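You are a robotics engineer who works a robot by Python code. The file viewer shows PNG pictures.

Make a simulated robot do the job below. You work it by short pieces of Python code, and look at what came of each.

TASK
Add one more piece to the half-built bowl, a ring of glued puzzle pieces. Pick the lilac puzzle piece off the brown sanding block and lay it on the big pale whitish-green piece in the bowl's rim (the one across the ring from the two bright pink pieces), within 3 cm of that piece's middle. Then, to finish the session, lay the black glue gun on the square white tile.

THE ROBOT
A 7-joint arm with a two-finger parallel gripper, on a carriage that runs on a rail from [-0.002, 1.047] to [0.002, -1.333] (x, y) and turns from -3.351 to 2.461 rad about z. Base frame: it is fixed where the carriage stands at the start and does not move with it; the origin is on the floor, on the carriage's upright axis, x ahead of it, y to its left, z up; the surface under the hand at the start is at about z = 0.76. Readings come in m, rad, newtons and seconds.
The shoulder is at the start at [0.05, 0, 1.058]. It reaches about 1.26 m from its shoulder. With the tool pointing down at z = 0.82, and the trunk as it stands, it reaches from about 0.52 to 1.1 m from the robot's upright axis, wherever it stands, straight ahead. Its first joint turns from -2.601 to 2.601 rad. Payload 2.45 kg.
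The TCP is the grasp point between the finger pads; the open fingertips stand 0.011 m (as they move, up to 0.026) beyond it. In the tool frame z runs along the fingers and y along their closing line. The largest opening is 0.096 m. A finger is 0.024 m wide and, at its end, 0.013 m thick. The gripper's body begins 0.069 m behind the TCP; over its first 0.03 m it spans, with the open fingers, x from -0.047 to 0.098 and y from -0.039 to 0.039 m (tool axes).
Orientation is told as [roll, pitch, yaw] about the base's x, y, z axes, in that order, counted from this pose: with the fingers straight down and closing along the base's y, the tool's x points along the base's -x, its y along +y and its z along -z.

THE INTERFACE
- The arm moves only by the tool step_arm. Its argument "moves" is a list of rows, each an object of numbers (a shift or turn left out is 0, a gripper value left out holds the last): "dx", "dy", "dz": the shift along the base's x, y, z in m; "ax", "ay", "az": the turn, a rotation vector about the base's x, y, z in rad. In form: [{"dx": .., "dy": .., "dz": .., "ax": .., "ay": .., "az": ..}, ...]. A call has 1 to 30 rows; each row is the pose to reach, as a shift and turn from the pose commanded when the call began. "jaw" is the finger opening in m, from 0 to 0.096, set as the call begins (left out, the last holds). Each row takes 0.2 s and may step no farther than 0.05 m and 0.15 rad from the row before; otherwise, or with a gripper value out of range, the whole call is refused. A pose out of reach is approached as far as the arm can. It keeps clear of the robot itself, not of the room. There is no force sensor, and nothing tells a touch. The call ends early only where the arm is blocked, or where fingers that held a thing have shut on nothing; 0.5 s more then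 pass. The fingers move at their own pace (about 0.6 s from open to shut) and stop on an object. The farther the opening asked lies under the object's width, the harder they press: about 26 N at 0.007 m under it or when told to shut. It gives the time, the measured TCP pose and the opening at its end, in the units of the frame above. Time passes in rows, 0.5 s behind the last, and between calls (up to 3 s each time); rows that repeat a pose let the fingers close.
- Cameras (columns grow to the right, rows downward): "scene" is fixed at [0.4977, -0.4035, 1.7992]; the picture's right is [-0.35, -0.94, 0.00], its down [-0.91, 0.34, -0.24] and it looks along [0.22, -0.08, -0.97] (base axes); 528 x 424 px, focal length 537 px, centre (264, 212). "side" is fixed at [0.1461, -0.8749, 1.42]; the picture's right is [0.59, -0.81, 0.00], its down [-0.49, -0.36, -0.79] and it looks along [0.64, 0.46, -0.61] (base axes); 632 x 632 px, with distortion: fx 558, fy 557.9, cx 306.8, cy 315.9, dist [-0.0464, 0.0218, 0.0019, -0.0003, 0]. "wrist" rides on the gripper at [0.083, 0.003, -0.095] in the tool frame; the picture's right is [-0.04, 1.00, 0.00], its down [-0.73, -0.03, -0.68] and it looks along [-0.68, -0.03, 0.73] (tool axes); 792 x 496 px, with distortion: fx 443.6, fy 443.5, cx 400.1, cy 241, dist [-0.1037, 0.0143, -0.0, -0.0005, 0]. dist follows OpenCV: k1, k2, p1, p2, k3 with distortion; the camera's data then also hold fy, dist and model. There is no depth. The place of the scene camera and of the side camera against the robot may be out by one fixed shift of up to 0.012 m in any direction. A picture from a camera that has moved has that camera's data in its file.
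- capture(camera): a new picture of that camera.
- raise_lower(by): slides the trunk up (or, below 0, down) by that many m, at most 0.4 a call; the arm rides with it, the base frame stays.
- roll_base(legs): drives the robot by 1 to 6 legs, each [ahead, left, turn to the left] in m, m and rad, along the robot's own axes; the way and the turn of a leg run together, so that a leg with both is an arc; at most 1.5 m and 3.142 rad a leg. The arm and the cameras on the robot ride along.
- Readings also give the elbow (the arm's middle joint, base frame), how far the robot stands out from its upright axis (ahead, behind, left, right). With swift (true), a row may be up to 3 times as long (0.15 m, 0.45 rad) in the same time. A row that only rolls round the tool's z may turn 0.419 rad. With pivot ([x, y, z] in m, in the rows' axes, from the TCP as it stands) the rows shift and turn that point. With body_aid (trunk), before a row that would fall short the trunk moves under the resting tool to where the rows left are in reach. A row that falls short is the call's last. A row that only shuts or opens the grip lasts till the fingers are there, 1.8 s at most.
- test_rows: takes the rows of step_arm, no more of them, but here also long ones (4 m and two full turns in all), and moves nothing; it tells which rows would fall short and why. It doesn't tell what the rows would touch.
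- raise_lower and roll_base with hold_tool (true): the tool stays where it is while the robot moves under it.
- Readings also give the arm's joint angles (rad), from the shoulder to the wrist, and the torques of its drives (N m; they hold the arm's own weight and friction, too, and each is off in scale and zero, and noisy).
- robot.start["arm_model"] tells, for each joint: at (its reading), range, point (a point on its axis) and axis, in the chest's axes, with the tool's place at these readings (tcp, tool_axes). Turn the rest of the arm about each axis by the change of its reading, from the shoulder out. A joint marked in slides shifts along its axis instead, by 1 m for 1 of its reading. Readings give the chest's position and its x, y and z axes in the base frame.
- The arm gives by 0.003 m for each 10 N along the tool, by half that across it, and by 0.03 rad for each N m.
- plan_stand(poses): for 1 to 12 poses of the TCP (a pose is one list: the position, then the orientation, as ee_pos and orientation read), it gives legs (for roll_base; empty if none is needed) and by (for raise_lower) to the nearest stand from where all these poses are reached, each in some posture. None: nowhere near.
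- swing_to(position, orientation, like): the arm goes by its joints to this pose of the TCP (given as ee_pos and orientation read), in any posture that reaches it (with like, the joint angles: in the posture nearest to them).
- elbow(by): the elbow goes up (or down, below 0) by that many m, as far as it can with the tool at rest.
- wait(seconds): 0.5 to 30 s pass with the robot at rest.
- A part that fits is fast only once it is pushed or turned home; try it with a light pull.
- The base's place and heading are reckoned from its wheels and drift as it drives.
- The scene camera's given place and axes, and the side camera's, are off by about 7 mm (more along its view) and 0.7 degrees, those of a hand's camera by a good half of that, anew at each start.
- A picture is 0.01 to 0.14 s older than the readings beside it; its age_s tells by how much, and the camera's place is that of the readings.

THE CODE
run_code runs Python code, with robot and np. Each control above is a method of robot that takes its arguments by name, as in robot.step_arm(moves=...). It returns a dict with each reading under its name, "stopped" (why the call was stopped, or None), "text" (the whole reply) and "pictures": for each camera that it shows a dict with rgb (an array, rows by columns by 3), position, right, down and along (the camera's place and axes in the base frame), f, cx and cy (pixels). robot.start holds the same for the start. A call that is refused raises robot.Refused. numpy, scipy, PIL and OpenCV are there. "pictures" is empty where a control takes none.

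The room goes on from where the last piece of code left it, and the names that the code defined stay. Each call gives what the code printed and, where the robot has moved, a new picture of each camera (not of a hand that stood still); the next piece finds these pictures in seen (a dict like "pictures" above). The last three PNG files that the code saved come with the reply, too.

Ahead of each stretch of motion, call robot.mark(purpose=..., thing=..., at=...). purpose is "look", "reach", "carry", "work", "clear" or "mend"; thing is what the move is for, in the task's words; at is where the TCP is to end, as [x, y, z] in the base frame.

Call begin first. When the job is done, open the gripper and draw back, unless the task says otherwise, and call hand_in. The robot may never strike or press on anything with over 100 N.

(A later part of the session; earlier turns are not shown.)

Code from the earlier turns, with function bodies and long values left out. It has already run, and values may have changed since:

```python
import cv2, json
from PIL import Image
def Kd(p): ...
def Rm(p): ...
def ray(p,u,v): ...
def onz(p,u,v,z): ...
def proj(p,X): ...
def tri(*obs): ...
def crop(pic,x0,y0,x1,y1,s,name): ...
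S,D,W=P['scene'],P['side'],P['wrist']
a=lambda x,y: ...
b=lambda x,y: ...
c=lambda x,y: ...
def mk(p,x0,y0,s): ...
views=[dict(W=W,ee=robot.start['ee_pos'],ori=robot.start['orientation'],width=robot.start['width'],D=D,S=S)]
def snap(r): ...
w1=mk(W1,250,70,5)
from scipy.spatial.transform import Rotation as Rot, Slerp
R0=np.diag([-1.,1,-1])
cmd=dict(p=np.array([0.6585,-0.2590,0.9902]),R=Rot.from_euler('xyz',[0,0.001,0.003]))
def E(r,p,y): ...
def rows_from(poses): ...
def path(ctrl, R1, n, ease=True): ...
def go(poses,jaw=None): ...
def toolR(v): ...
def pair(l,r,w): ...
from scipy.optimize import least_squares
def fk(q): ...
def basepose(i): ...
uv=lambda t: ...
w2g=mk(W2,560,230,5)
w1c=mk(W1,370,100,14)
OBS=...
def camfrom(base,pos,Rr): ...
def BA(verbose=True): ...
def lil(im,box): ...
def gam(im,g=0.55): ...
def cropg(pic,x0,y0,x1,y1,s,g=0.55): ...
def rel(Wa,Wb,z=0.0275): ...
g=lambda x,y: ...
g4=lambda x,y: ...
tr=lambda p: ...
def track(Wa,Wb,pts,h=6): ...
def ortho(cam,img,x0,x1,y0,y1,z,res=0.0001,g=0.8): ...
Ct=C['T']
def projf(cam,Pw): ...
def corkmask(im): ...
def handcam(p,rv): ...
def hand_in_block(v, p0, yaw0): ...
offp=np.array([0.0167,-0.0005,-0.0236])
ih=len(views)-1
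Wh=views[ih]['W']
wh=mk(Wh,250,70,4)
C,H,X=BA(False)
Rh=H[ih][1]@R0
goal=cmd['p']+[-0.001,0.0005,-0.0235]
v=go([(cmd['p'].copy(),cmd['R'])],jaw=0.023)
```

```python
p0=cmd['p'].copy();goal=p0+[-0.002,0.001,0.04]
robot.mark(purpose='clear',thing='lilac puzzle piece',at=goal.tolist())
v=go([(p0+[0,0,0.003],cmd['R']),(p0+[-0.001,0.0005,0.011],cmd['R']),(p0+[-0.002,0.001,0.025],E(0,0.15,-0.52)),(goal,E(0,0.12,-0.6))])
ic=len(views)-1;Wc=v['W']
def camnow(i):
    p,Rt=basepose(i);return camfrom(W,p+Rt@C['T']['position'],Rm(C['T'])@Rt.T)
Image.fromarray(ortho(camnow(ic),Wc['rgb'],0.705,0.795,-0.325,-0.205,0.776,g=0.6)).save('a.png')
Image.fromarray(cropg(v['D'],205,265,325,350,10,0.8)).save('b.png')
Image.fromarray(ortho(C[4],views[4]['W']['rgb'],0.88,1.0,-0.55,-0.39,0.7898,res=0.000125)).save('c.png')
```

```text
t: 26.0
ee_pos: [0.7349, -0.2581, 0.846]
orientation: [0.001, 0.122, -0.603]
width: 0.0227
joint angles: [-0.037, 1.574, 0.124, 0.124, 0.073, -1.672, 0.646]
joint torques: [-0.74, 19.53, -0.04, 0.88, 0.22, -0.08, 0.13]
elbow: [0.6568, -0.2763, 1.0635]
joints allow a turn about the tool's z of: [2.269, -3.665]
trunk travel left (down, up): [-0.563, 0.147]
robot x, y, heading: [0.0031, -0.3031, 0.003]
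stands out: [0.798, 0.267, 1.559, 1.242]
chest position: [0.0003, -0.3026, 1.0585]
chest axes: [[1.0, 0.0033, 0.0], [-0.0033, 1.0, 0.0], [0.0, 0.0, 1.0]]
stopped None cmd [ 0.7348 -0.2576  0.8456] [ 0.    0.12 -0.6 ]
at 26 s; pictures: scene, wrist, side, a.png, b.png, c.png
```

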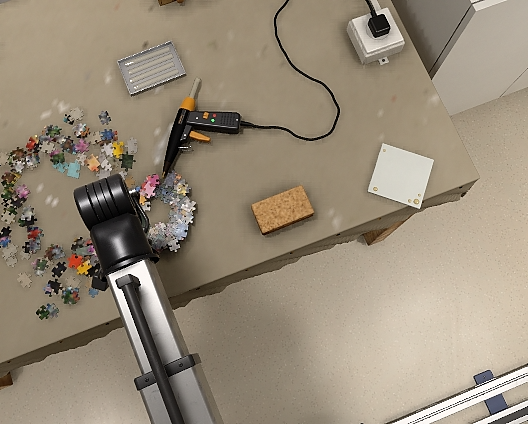

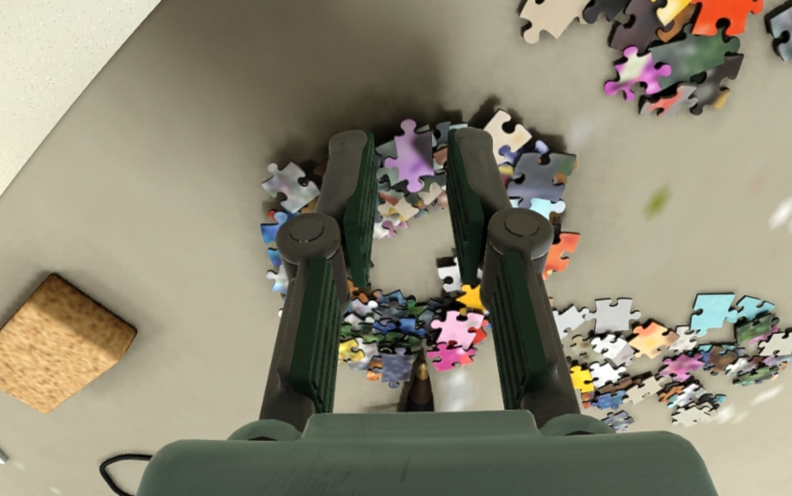

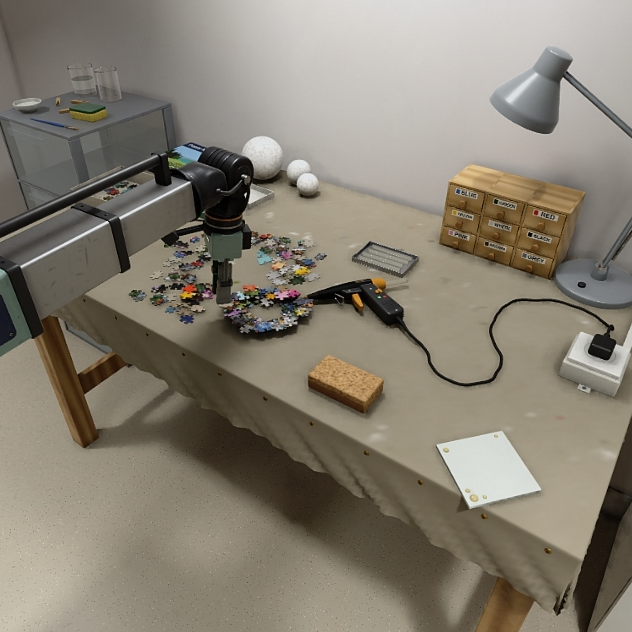

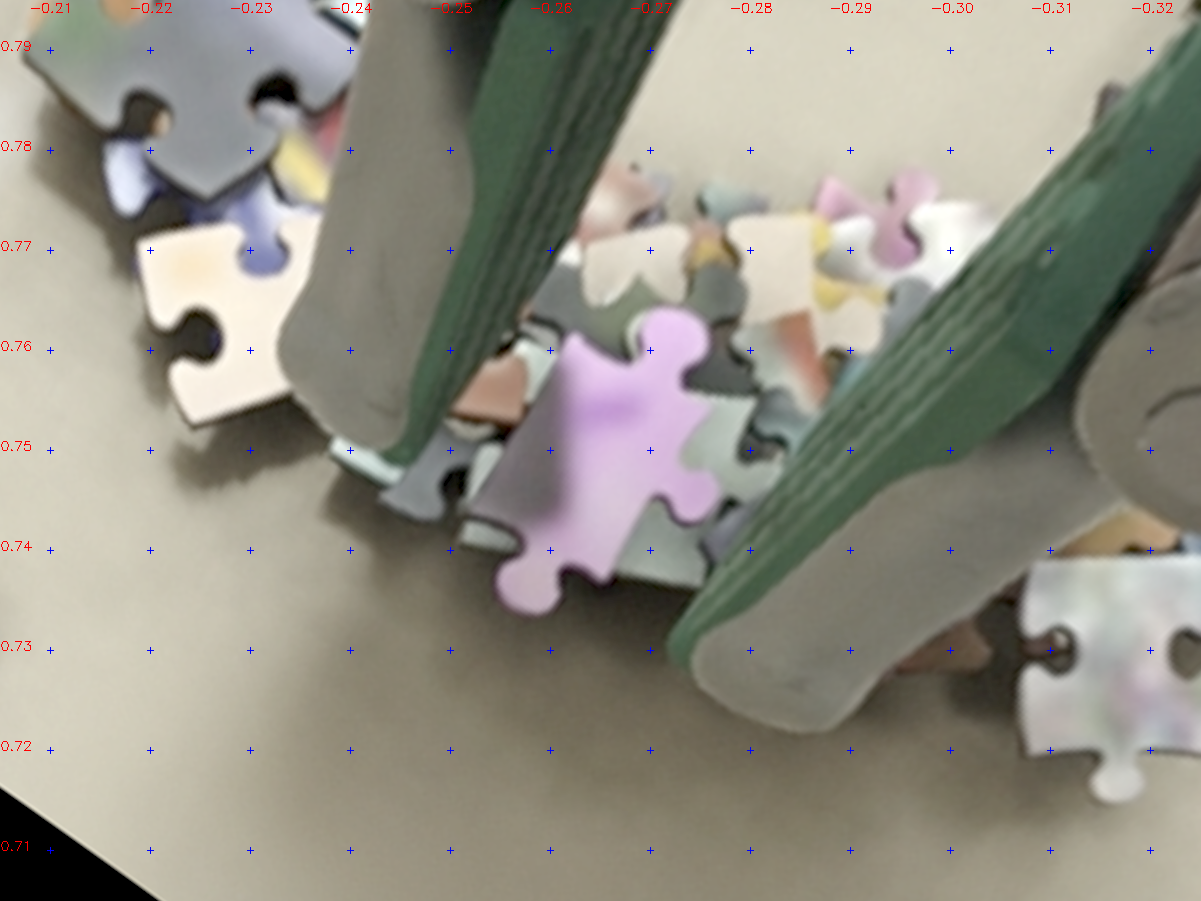

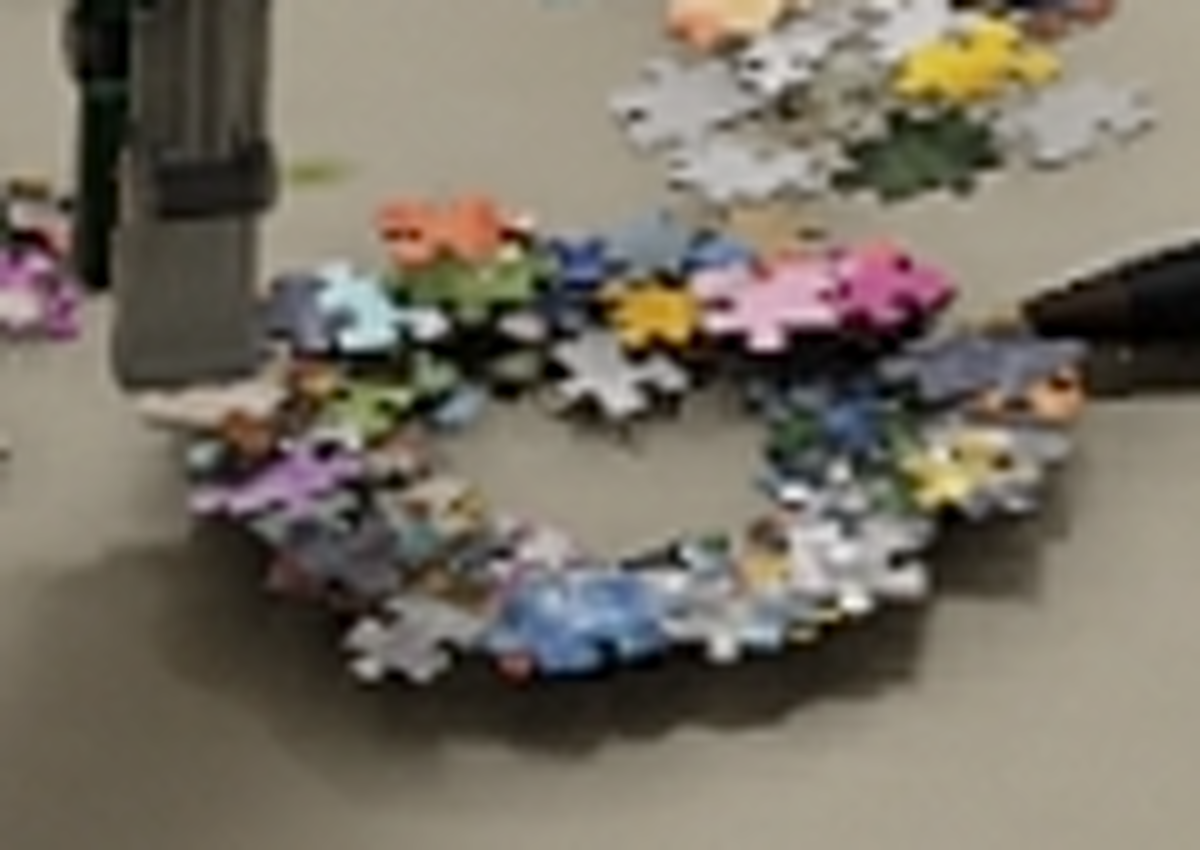

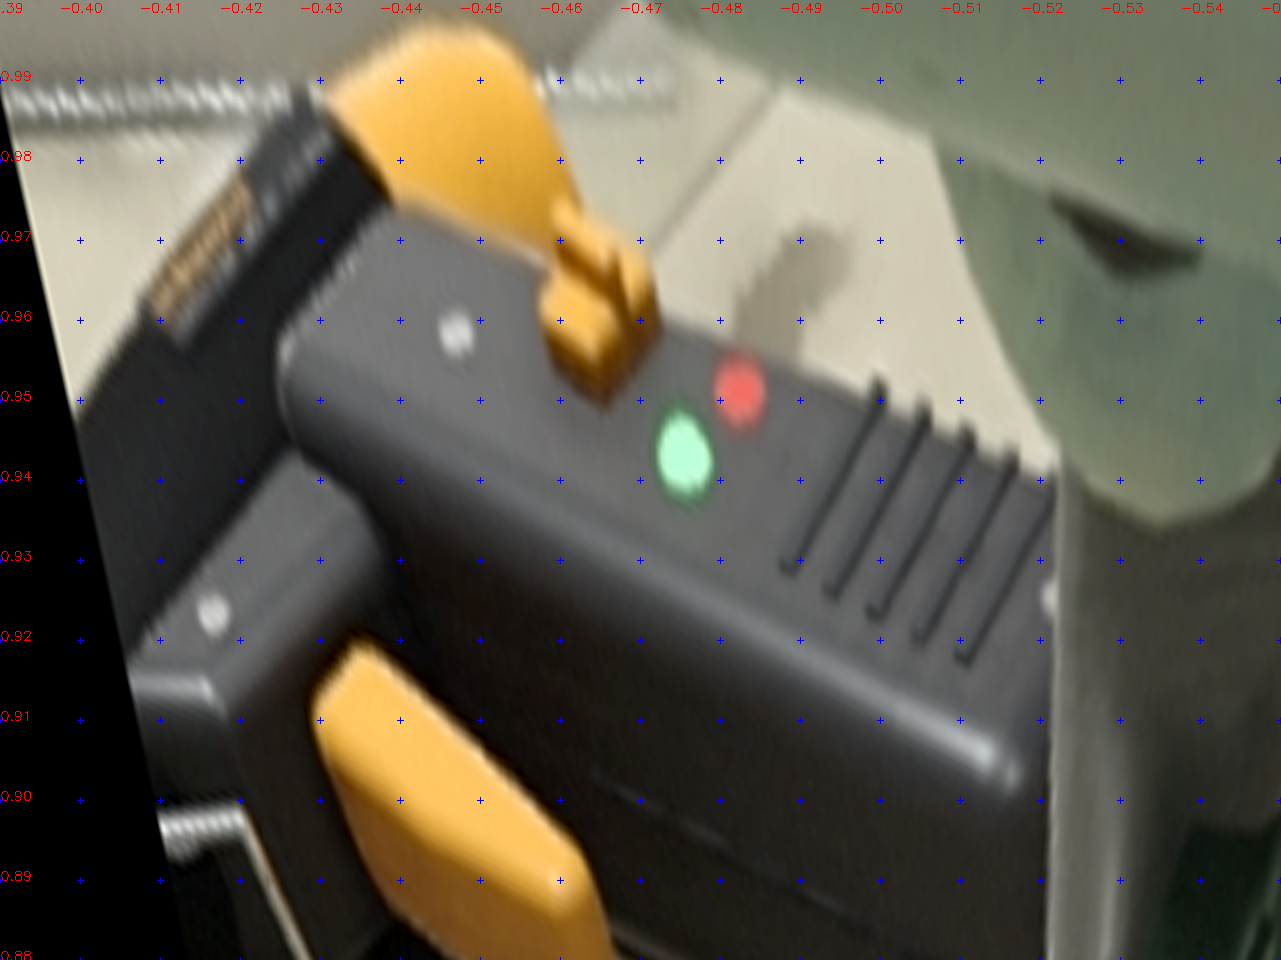

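```python
goal=np.array([0.9362,-0.4885,0.86])
ps=path([[0.76,-0.29,0.90],[0.93,-0.48,0.91],goal],E(0,0,-1.998),14)
print(robot.test_rows(moves=rows_from(ps))['text'])
robot.mark(purpose='reach',thing='black glue gun',at=goal.tolist())
v=go(ps,jaw=0.058)
ig=len(views)-1
Image.fromarray(ortho(camnow(ig),v['W']['rgb'],0.88,1.0,-0.56,-0.40,0.7898,res=0.000125,g=0.6)).save('a.png')
```

```text
every row is in reach
t: 29.5
ee_pos: [0.9361, -0.4886, 0.8618]
orientation: [0.001, -0.001, -2.0]
width: 0.0582
joint angles: [0.211, 1.592, 0.223, 0.223, -0.002, -1.593, 1.792]
joint torques: [-1.11, 25.5, 0.56, 1.2, 0.12, 0.08, 0.04]
elbow: [0.84, -0.4688, 1.0742]
joints allow a turn about the tool's z of: [1.222, -4.712]
trunk travel left (down, up): [-0.563, 0.147]
robot x, y, heading: [0.0031, -0.3031, 0.003]
stands out: [0.996, 0.267, 1.559, 1.242]
chest position: [0.0003, -0.3026, 1.0585]
chest axes: [[1.0, 0.0033, 0.0], [-0.0033, 1.0, 0.0], [0.0, 0.0, 1.0]]
stopped None cmd [ 0.9362 -0.4885  0.86  ] [ 0.     0.    -1.998]
at 30 s; pictures: scene, wrist, side, a.png
```

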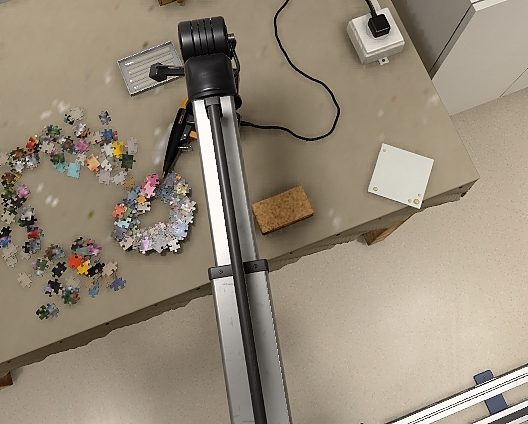

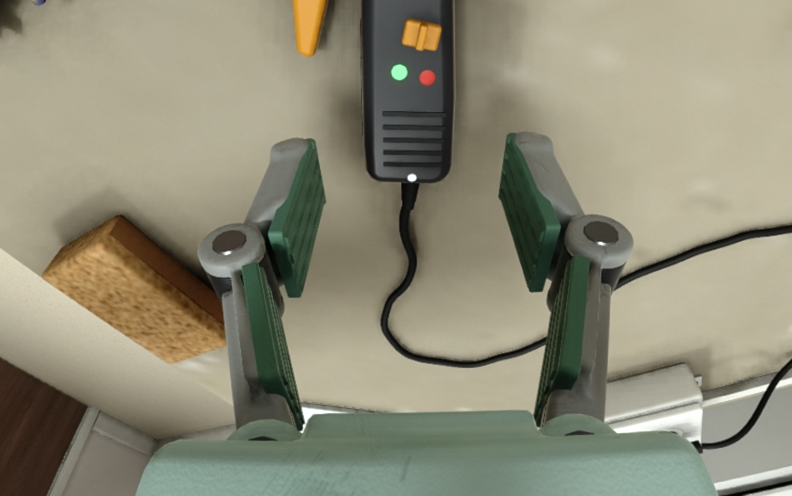

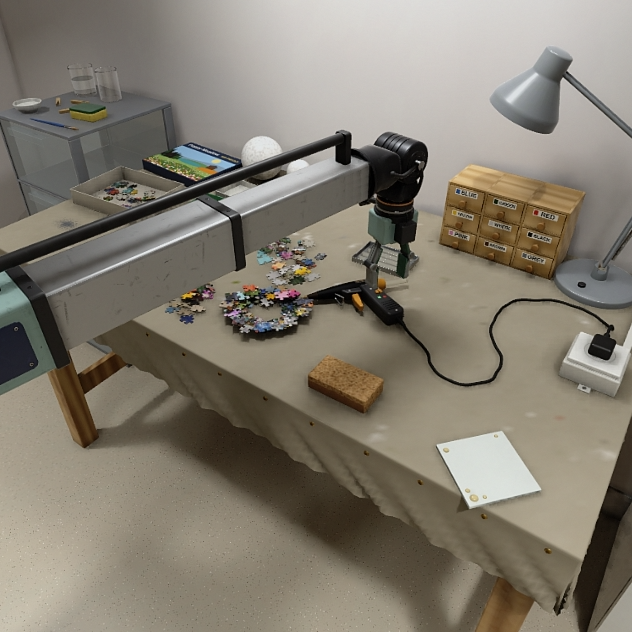

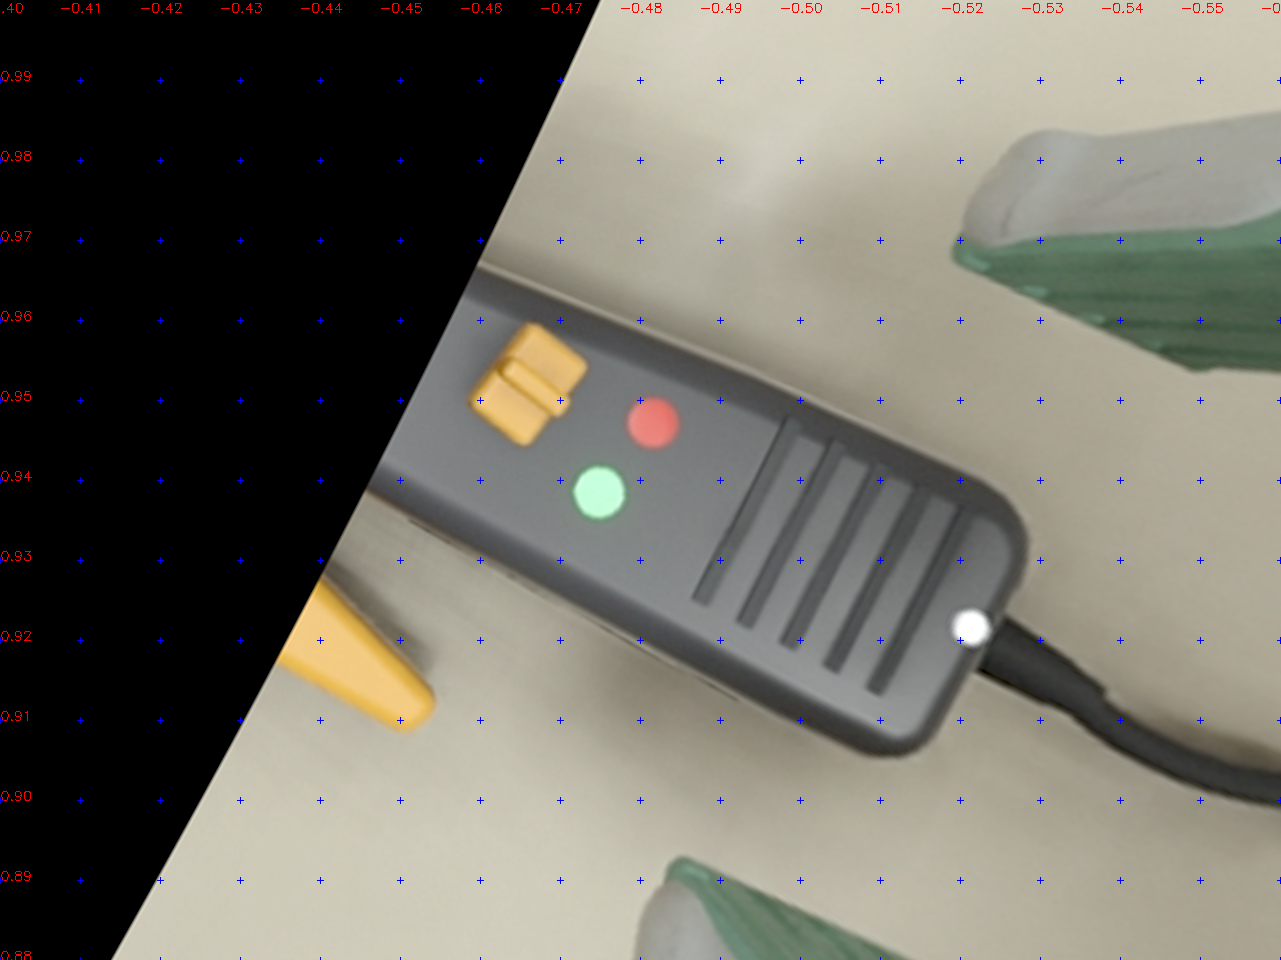

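```python
hp=basepose(ig)[0];print(hp)
goal=cmd['p']+np.array([0.9358,-0.4880,0.7918])-hp
robot.mark(purpose='reach',thing='black glue gun',at=goal.tolist())
v=go(path([[goal[0],goal[1],0.83],goal],E(0,0,-2.026),5),jaw=0.052)
i2=len(views)-1
Image.fromarray(ortho(camnow(i2),v['W']['rgb'],0.88,1.0,-0.56,-0.40,0.7898,res=0.000125,g=0.6)).save('a.png')
def led(im):
    q=im.astype(int);m=(q[...,1]>220)&(q[...,1]-q[...,0]>40)&(q[...,1]-q[...,2]>20);ys,xs=np.nonzero(m);return np.median(xs),np.median(ys)
gl=onz(camnow(i2),*led(v['W']['rgb']),0.7905);print(gl)
if np.linalg.norm(gl[:2]-[0.9386,-0.475])<0.004:
    v=go([(cmd['p'].copy(),cmd['R'])],jaw=0.02)
```

```text
[ 0.93661723 -0.48742264  0.86050272]
t: 31.1
ee_pos: [0.935, -0.4912, 0.7921]
orientation: [-0.001, -0.001, -2.025]
width: 0.0522
joint angles: [0.213, 1.517, 0.223, 0.223, -0.002, -1.518, 1.815]
joint torques: [-0.87, 25.14, -2.11, -0.54, 0.06, 0.04, 0.07]
elbow: [0.8376, -0.4677, 1.0156]
joints allow a turn about the tool's z of: [1.047, -4.712]
trunk travel left (down, up): [-0.563, 0.147]
robot x, y, heading: [0.0031, -0.3031, 0.003]
stands out: [0.997, 0.267, 1.559, 1.242]
chest position: [0.0003, -0.3026, 1.0585]
chest axes: [[1.0, 0.0033, 0.0], [-0.0033, 1.0, 0.0], [0.0, 0.0, 1.0]]
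stopped None cmd [ 0.9354 -0.4891  0.7913] [ 0.     0.    -2.026]
[ 0.93864457 -0.47506588  0.7905    ]
t: 31.8
ee_pos: [0.9348, -0.4912, 0.7922]
orientation: [-0.001, -0.001, -2.025]
width: 0.0391
joint angles: [0.213, 1.517, 0.223, 0.223, -0.002, -1.518, 1.815]
joint torques: [-0.94, 25.06, -1.62, 0.13, 0.08, 0.01, 0.03]
elbow: [0.8376, -0.4677, 1.0156]
joints allow a turn about the tool's z of: [1.047, -4.712]
trunk travel left (down, up): [-0.563, 0.147]
robot x, y, heading: [0.0031, -0.3031, 0.003]
stands out: [0.996, 0.267, 1.559, 1.242]
chest position: [0.0002, -0.3026, 1.0585]
chest axes: [[1.0, 0.0033, 0.0001], [-0.0033, 1.0, 0.0], [-0.0001, 0.0, 1.0]]
stopped None cmd [ 0.9354 -0.4891  0.7913] [ 0.     0.    -2.026]
at 32 s; pictures: scene, wrist, side, a.png
```

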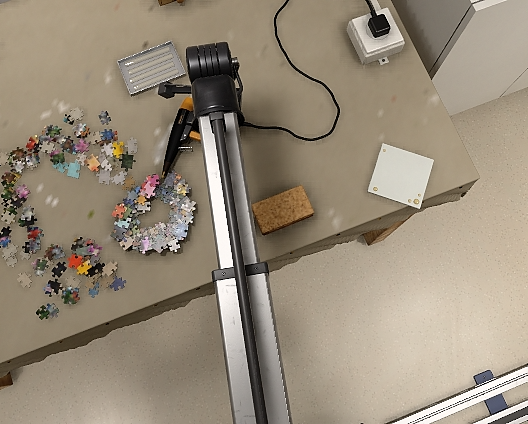

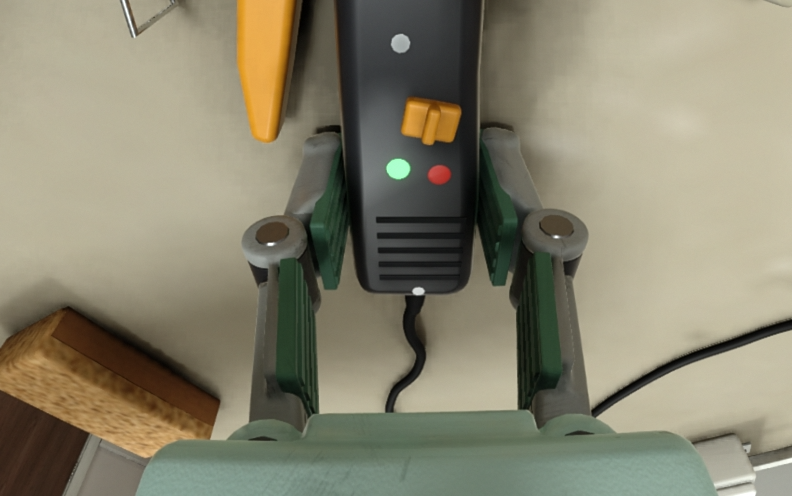

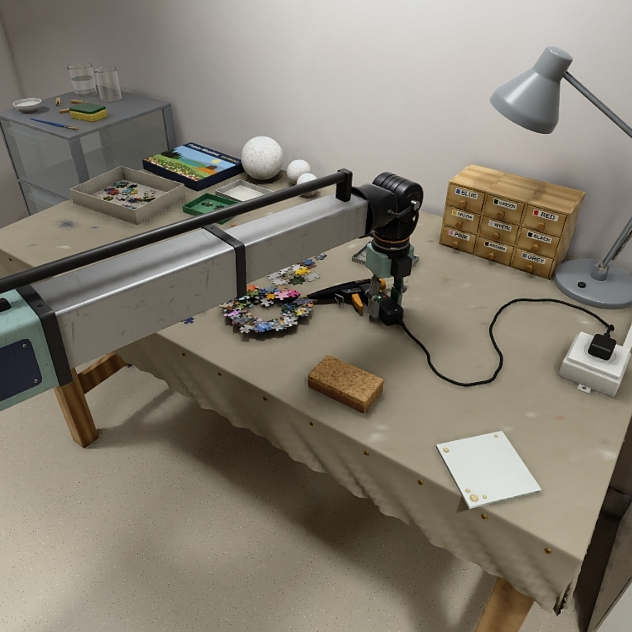

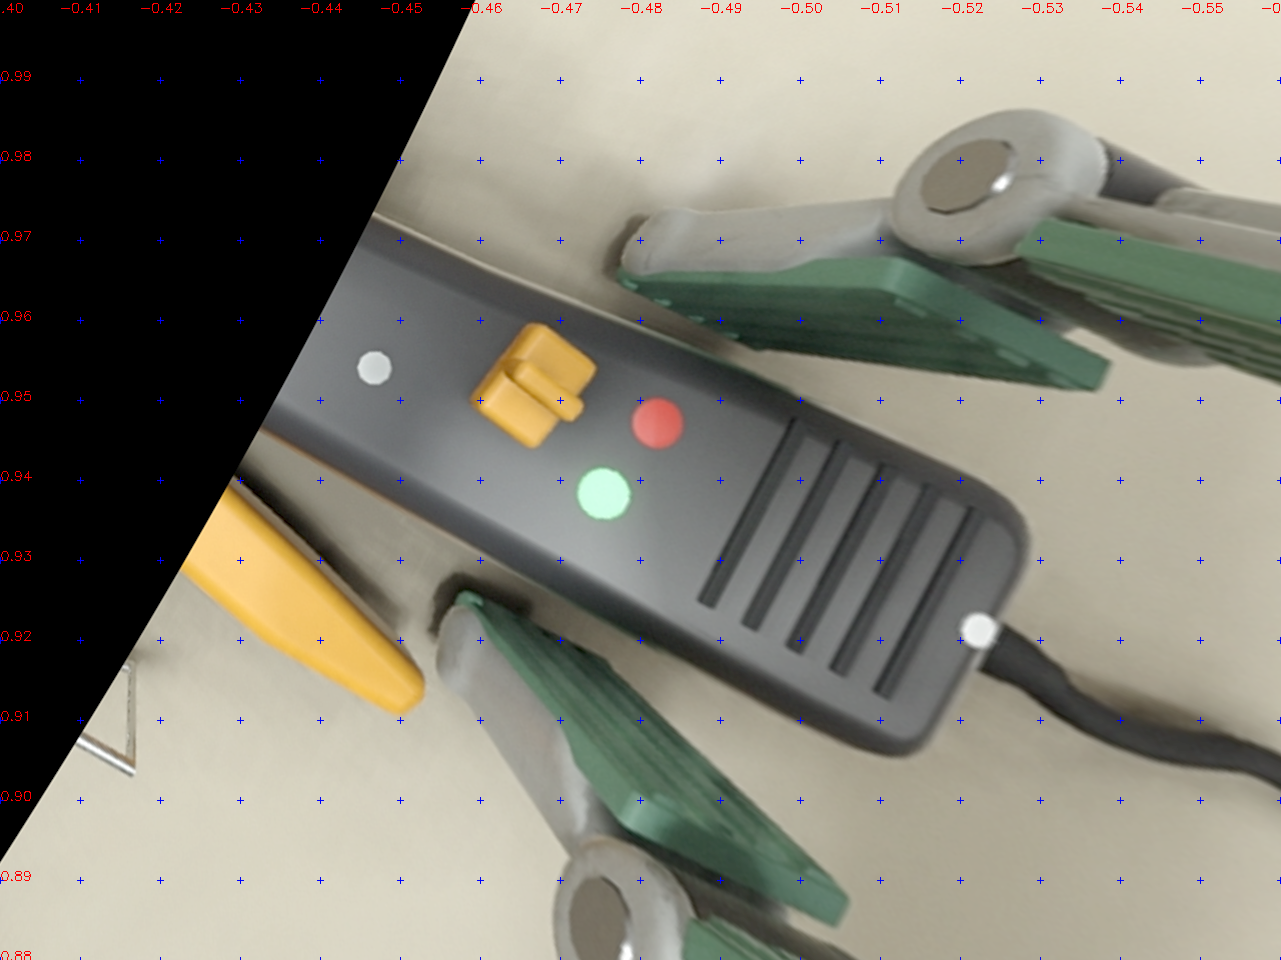

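```python
iG=len(views)-1;pG=cmd['p'].copy();RG=cmd['R'];hG=basepose(iG)
goal=pG+[0.008,-0.022,0.055]
robot.mark(purpose='carry',thing='black glue gun',at=goal.tolist())
v=go(path([pG+[0.002,-0.0015,0.008],pG+[0.02,-0.016,0.02],goal],RG,6))
print(led(views[iG]['W']['rgb']),led(v['W']['rgb']))
Image.fromarray(cropg(v['D'],215,200,455,360,5,0.8)).save('a.png')
```

```text
t: 33.5
ee_pos: [0.9424, -0.512, 0.8477]
orientation: [-0.001, -0.003, -2.025]
width: 0.0391
joint angles: [0.234, 1.578, 0.229, 0.229, -0.003, -1.58, 1.794]
joint torques: [-0.58, 27.46, 0.47, 1.17, 0.11, -0.06, 0.03]
elbow: [0.8451, -0.4904, 1.0636]
joints allow a turn about the tool's z of: [1.222, -4.712]
trunk travel left (down, up): [-0.563, 0.147]
robot x, y, heading: [0.0031, -0.3031, 0.003]
stands out: [1.004, 0.267, 1.559, 1.242]
chest position: [0.0004, -0.3026, 1.0585]
chest axes: [[1.0, 0.0033, -0.0002], [-0.0033, 1.0, 0.0001], [0.0002, -0.0001, 1.0]]
stopped None cmd [ 0.9434 -0.5111  0.8463] [ 0.     0.    -2.026]
(np.float64(398.0), np.float64(168.0)) (np.float64(397.0), np.float64(132.0))
at 33 s; pictures: scene, wrist, side, a.png
```

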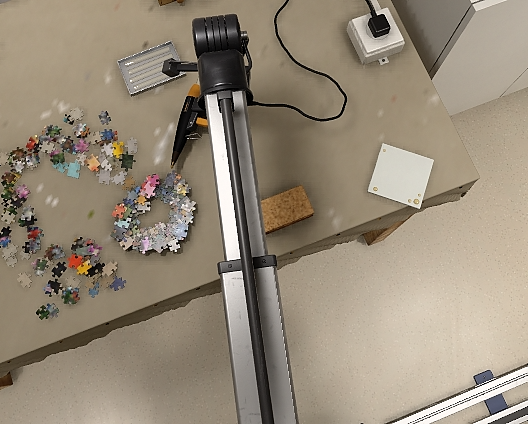

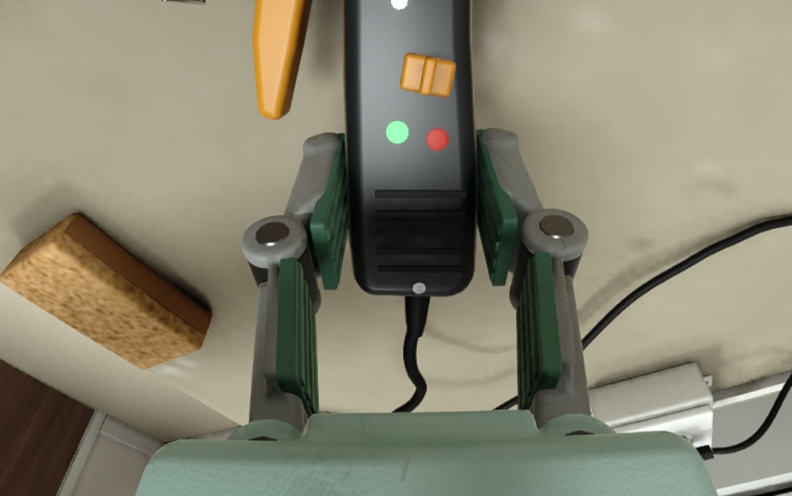

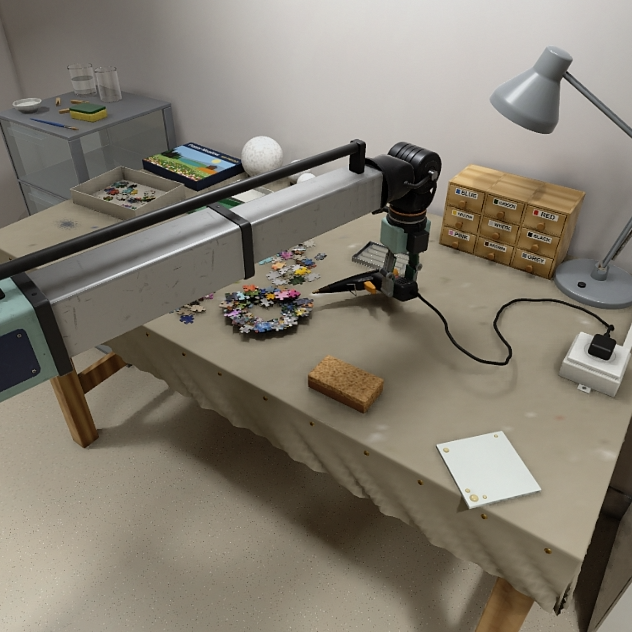

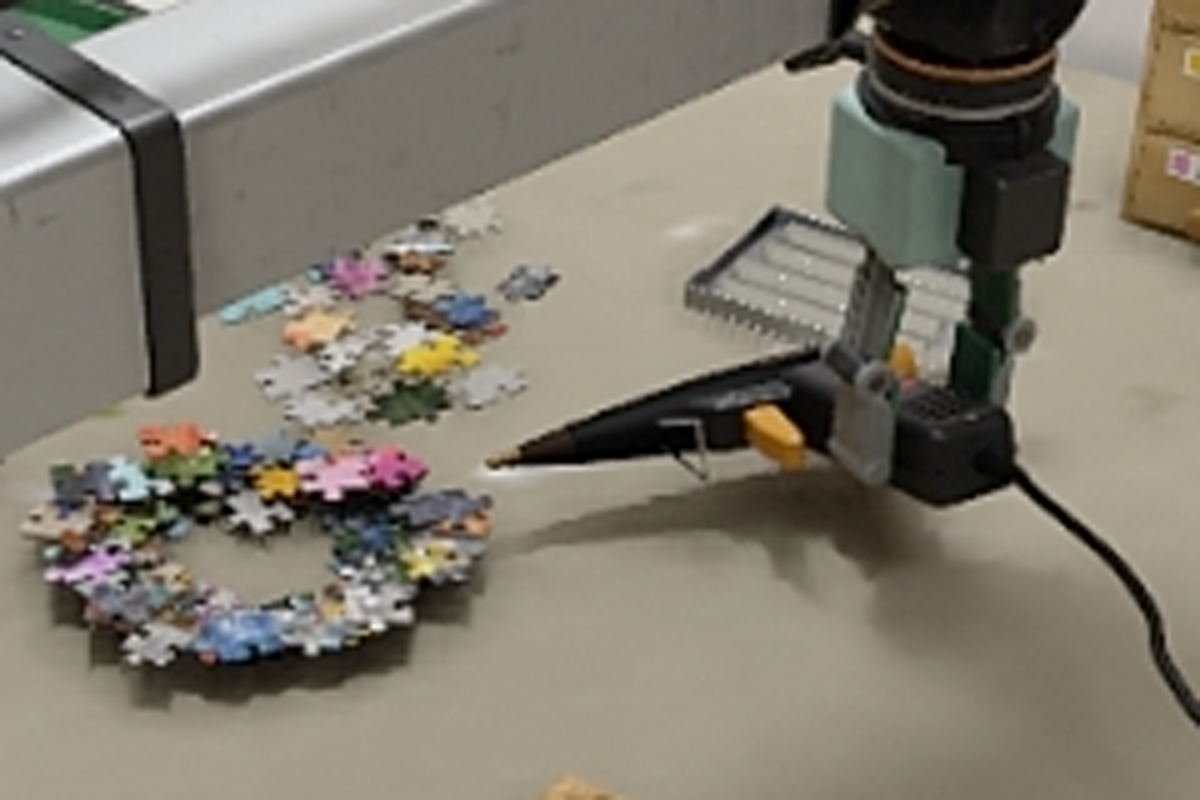

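```python
Wn=robot.capture(camera='wrist')['pictures']['wrist'];Dn=robot.capture(camera='side')['pictures']['side'];Sn=robot.capture(camera='scene')['pictures']['scene']
print(led(v['W']['rgb']),led(seen['wrist']['rgb']),led(Wn['rgb']))
Ct=C['T'];cG=camnow(iG)
pix0=[(398,168.5),(439.5,175),(400.5,43),(418,291.5)];zz=[0.7905,0.7903,0.7906,0.7892]
G=np.array([hG[1].T@(onz(cG,*p,z)-hG[0]) for p,z in zip(pix0,zz)]);print(G.round(4))
def gunpose(pix,x0=np.zeros(6),extra=None):
    def f(x):
        R=Rot.from_rotvec(x[3:]);ok=[i for i,p in enumerate(pix) if p is not None]
        r=[(proj(Ct,R.apply(G[ok])+x[:3])-np.array([pix[i] for i in ok])).ravel(),x[[3,5]]/0.02]
        for cam,hp,g,px in extra or []: r.append(proj(cam,hp[0]+hp[1]@(R.apply(g)+x[:3]))[0]-px)
        return np.concatenate(r)
    s=least_squares(f,x0);print('gun in hand',s.x.round(4),s.fun.round(1));return s.x
iL=len(views)-1;hL=basepose(iL)
noz0=tri((C['S'],*a(313,590)[1:]),(C[2],*w2g(1133,48)[1:]),(C[0],*c(181,668)[1:]));print(noz0)
gn=hG[1].T@(noz0[0]-hG[0])
print(tri((C['S'],171.5,167.5),(C['D'],215+485/5,200+465/5)))
xg=gunpose([(397,132),(437.5,139.5),(399.5,1.5),(419,288)],extra=[(C['D'],hL,gn,(312,292.7)),(C['S'],hL,gn,(171.5,167.5))])
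M=Rot.from_rotvec(xg[3:]).as_matrix();A=(np.eye(3)-M)[np.ix_([0,2],[0,2])];print('pivot',np.linalg.solve(A,xg[[0,2]]))
for nm,pw in [('nozzle',noz0[0]),('barrel mid',[0.93,-0.39,0.775]),('barrel rear',[0.975,-0.424,0.775]),('butt',[0.92,-0.522,0.775])]:
    print(nm,(hL[0]+hL[1]@(M@(hG[1].T@(np.array(pw)-hG[0]))+xg[:3])).round(4))
Image.fromarray(cropg(Dn,290,240,440,350,8,0.8)).save('a.png');Image.fromarray(cropg(Sn,110,60,260,260,6,0.8)).save('b.png')
```

```text
(np.float64(397.0), np.float64(132.0)) (np.float64(397.0), np.float64(132.0)) (np.float64(397.0), np.float64(132.0))
[[ 0.0142 -0.0035  0.0021]
 [ 0.0117  0.0074  0.0023]
 [ 0.0466 -0.0017  0.0019]
 [-0.037   0.0015  0.0035]]
(array([ 0.8661, -0.3404,  0.7753]), [0.0003, 0.0004, 0.0006])
(array([ 0.8724, -0.365 ,  0.7931]), [0.0003, 0.0003])
gun in hand [ 0.006   0.      0.0067 -0.002  -0.2941 -0.0047] [ 0.4 -0.2 -0.1  0.  -0.2  0.1 -0.2  0.1 -0.1 -0.2  0.4 -0.3  0.1 -0.2]
pivot [-0.01972904  0.02357629]
nozzle [ 0.8724 -0.3657  0.7945]
barrel mid [ 0.9368 -0.4144  0.7991]
barrel rear [ 0.9822 -0.4478  0.8023]
butt [ 0.9298 -0.5416  0.8349]
at 33 s; pictures: a.png, b.png
```

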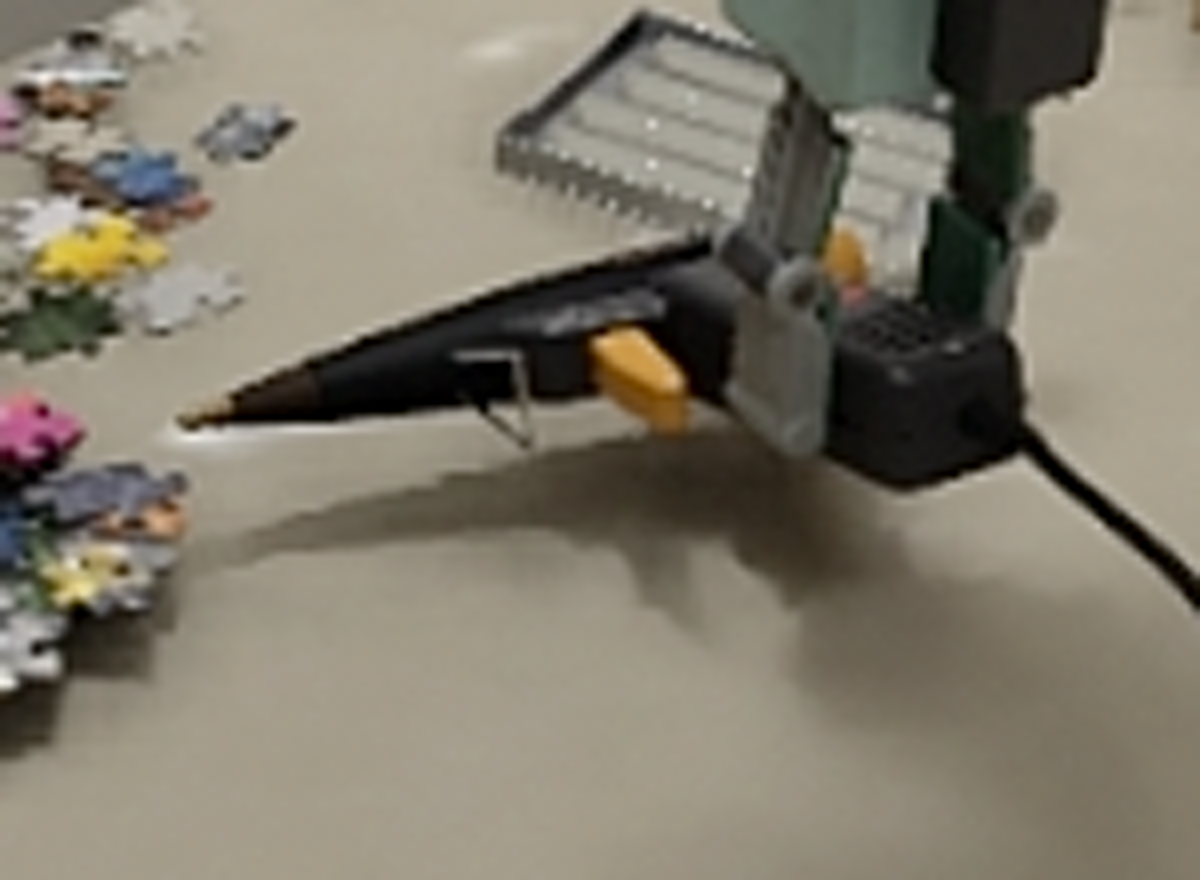

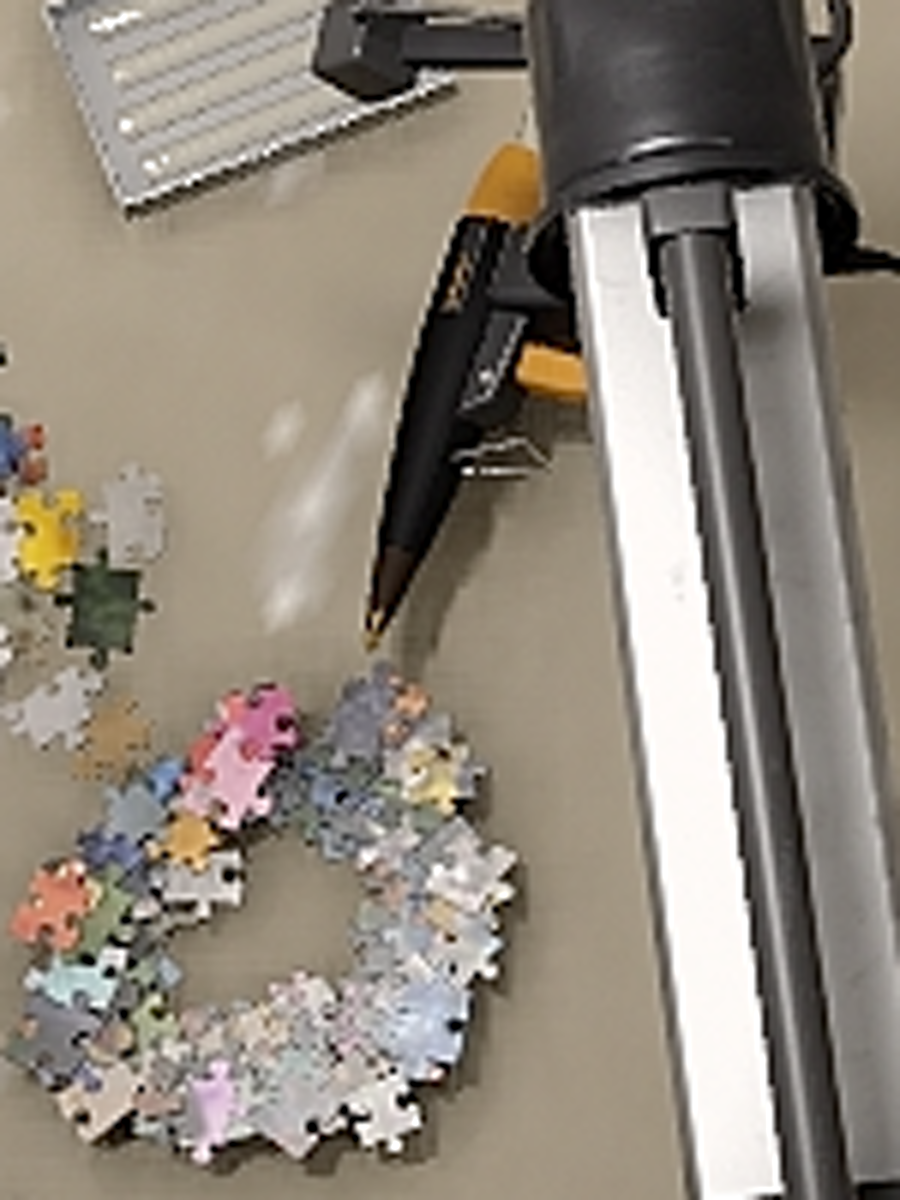

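```python
def plane(cam,p,q):
    o,r1=ray(cam,*p);o,r2=ray(cam,*q);n=np.cross(r1,r2);return o,n/np.linalg.norm(n)
o1,n1=plane(C[1],(92,437),(54,494));o2,n2=plane(C['D'],(601,267),(631,224))
dl=np.cross(n1,n2);dl*=np.sign(dl[2]);dl/=np.linalg.norm(dl)
lb=tri((C[1],93,436),(C['D'],601,267));print(lb,dl)
nv=np.cross(dl,[0,0,1]);o,r=ray(C['D'],528,103);print('lamp head',o+r*((lb[0]-o)@nv)/(r@nv))
tile=np.array([X[k] for k in ('t0','t1','t2','t3')]);tc=tile.mean(0);print('tile',tc)
loc=lambda pw:hG[1].T@(np.array(pw)-hG[0])
com=loc([0.945,-0.436,0.775]);Rf=E(0,0,0.07)
hf=tc-(Rf.as_matrix()@R0)@com;print('final hand',hf)
hov=np.array([hf[0]-0.001,hf[1],0.862])
ps=path([[0.92,-0.64,0.858],[0.85,-0.76,0.862],hov],Rf,28)
outl=[loc(p) for p in ([0.866,-0.3404,0.775],[0.93,-0.375,0.76],[1.046,-0.479,0.775],[0.97,-0.43,0.76],[0.905,-0.55,0.775])]
img=ortho(C['S'],Sn['rgb'],0.56,1.16,-0.98,-0.22,0.765,res=0.0006)
for p,R in ps[::3]+ps[-1:]:
    pts=np.array([p+(R.as_matrix()@R0)@(M@g+xg[:3]) for g in outl]);px=np.c_[(-0.22-pts[:,1])/0.0006,(1.16-pts[:,0])/0.0006].astype(np.int32)
    cv2.polylines(img,[px],False,(0,255,0),1);print(p.round(3),pts[:,2].min().round(3))
Image.fromarray(img).save('a.png')
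print(robot.test_rows(moves=rows_from(ps))['text'])
```

```text
(array([ 1.2877, -0.8059,  0.802 ]), [0.001, 0.001]) [-0.01651334 -0.21371536  0.9767564 ]
lamp head [ 1.30525842 -0.5786593   1.09196151]
tile [ 0.7012499  -0.79302479  0.76258222]
final hand [ 0.75207436 -0.77506944  0.78005962]
[ 0.942 -0.516  0.847] 0.78
[ 0.937 -0.54   0.849] 0.782
[ 0.928 -0.575  0.852] 0.785
[ 0.913 -0.615  0.854] 0.788
[ 0.892 -0.658  0.857] 0.79
[ 0.866 -0.699  0.859] 0.792
[ 0.834 -0.734  0.861] 0.794
[ 0.801 -0.758  0.862] 0.795
[ 0.771 -0.771  0.862] 0.795
[ 0.751 -0.775  0.862] 0.795
[ 0.751 -0.775  0.862] 0.795
every row is in reach
at 33 s; pictures: scene, wrist, side, a.png
```

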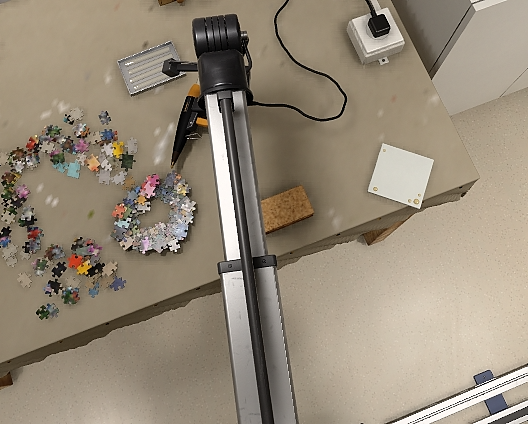

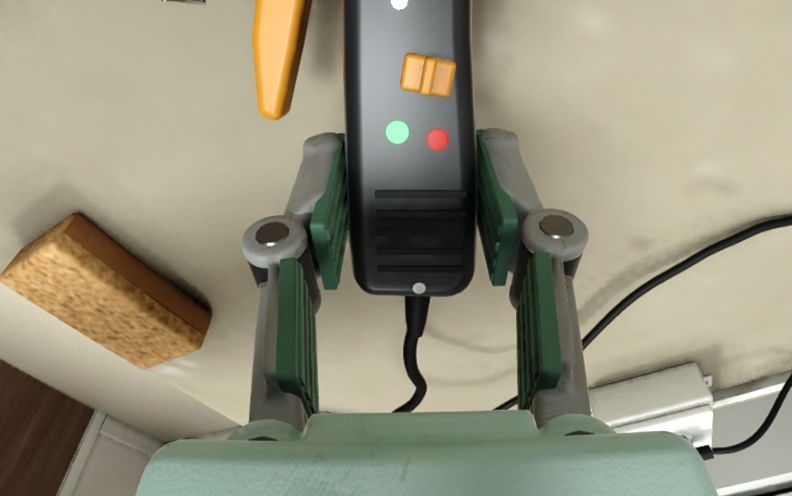

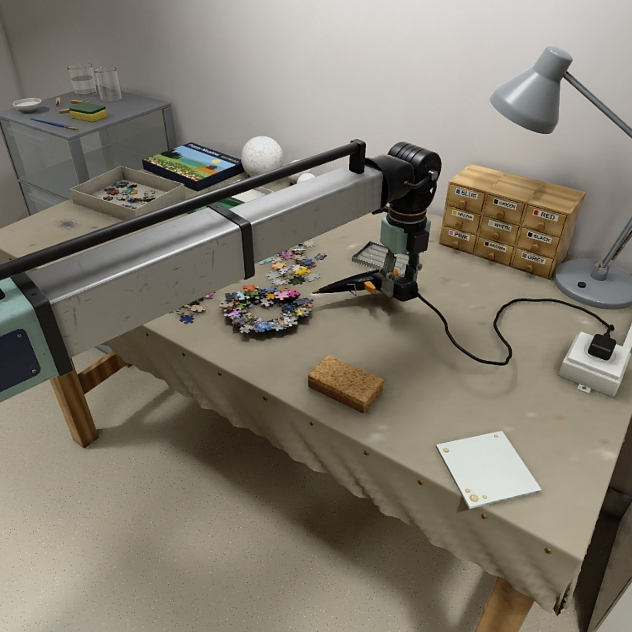

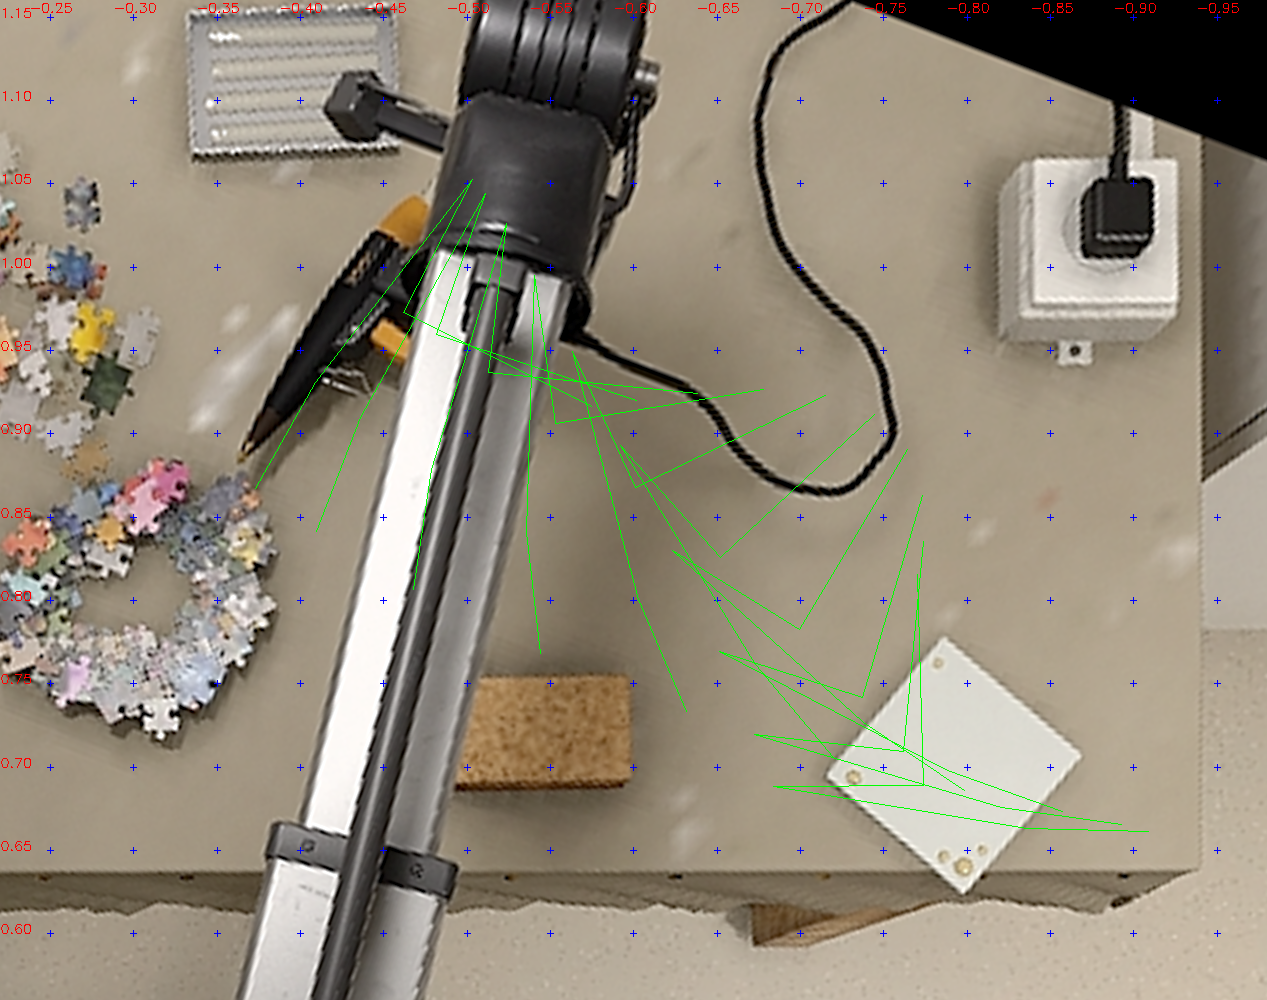

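```python
ps=path([[0.948,-0.60,0.850],[0.900,-0.70,0.853]],E(0,0,-0.95),14)
for p,R in ps[::2]+ps[-1:]: print((p+(R.as_matrix()@R0)@(M@outl[0]+xg[:3])).round(3),end=' ')
robot.mark(purpose='carry',thing='black glue gun',at=[hf[0],hf[1],0.802])
v=go(ps)
print(led(v['W']['rgb']))
```

```text
[ 0.867 -0.375  0.793] [ 0.85  -0.409  0.794] [ 0.825 -0.459  0.795] [ 0.798 -0.52   0.797] [ 0.773 -0.583  0.798] [ 0.754 -0.64   0.799] [ 0.742 -0.682  0.799] [ 0.739 -0.694  0.8  ] t: 36.6
ee_pos: [0.8995, -0.6995, 0.8532]
orientation: [-0.003, -0.002, -0.951]
width: 0.0391
joint angles: [0.442, 1.583, 0.239, 0.239, -0.003, -1.581, 0.513]
joint torques: [-0.21, 28.19, 1.15, 1.87, -0.04, 0.05, -0.04]
elbow: [0.8084, -0.6565, 1.0673]
joints allow a turn about the tool's z of: [2.443, -3.491]
trunk travel left (down, up): [-0.563, 0.147]
robot x, y, heading: [0.0031, -0.3031, 0.003]
stands out: [0.948, 0.267, 1.559, 1.242]
chest position: [0.0004, -0.3026, 1.0585]
chest axes: [[1.0, 0.0033, -0.0001], [-0.0033, 1.0, 0.0001], [0.0001, -0.0001, 1.0]]
stopped None cmd [ 0.9   -0.7    0.853] [ 0.    0.   -0.95]
(np.float64(397.0), np.float64(130.0))
at 37 s; pictures: scene, wrist, side
```

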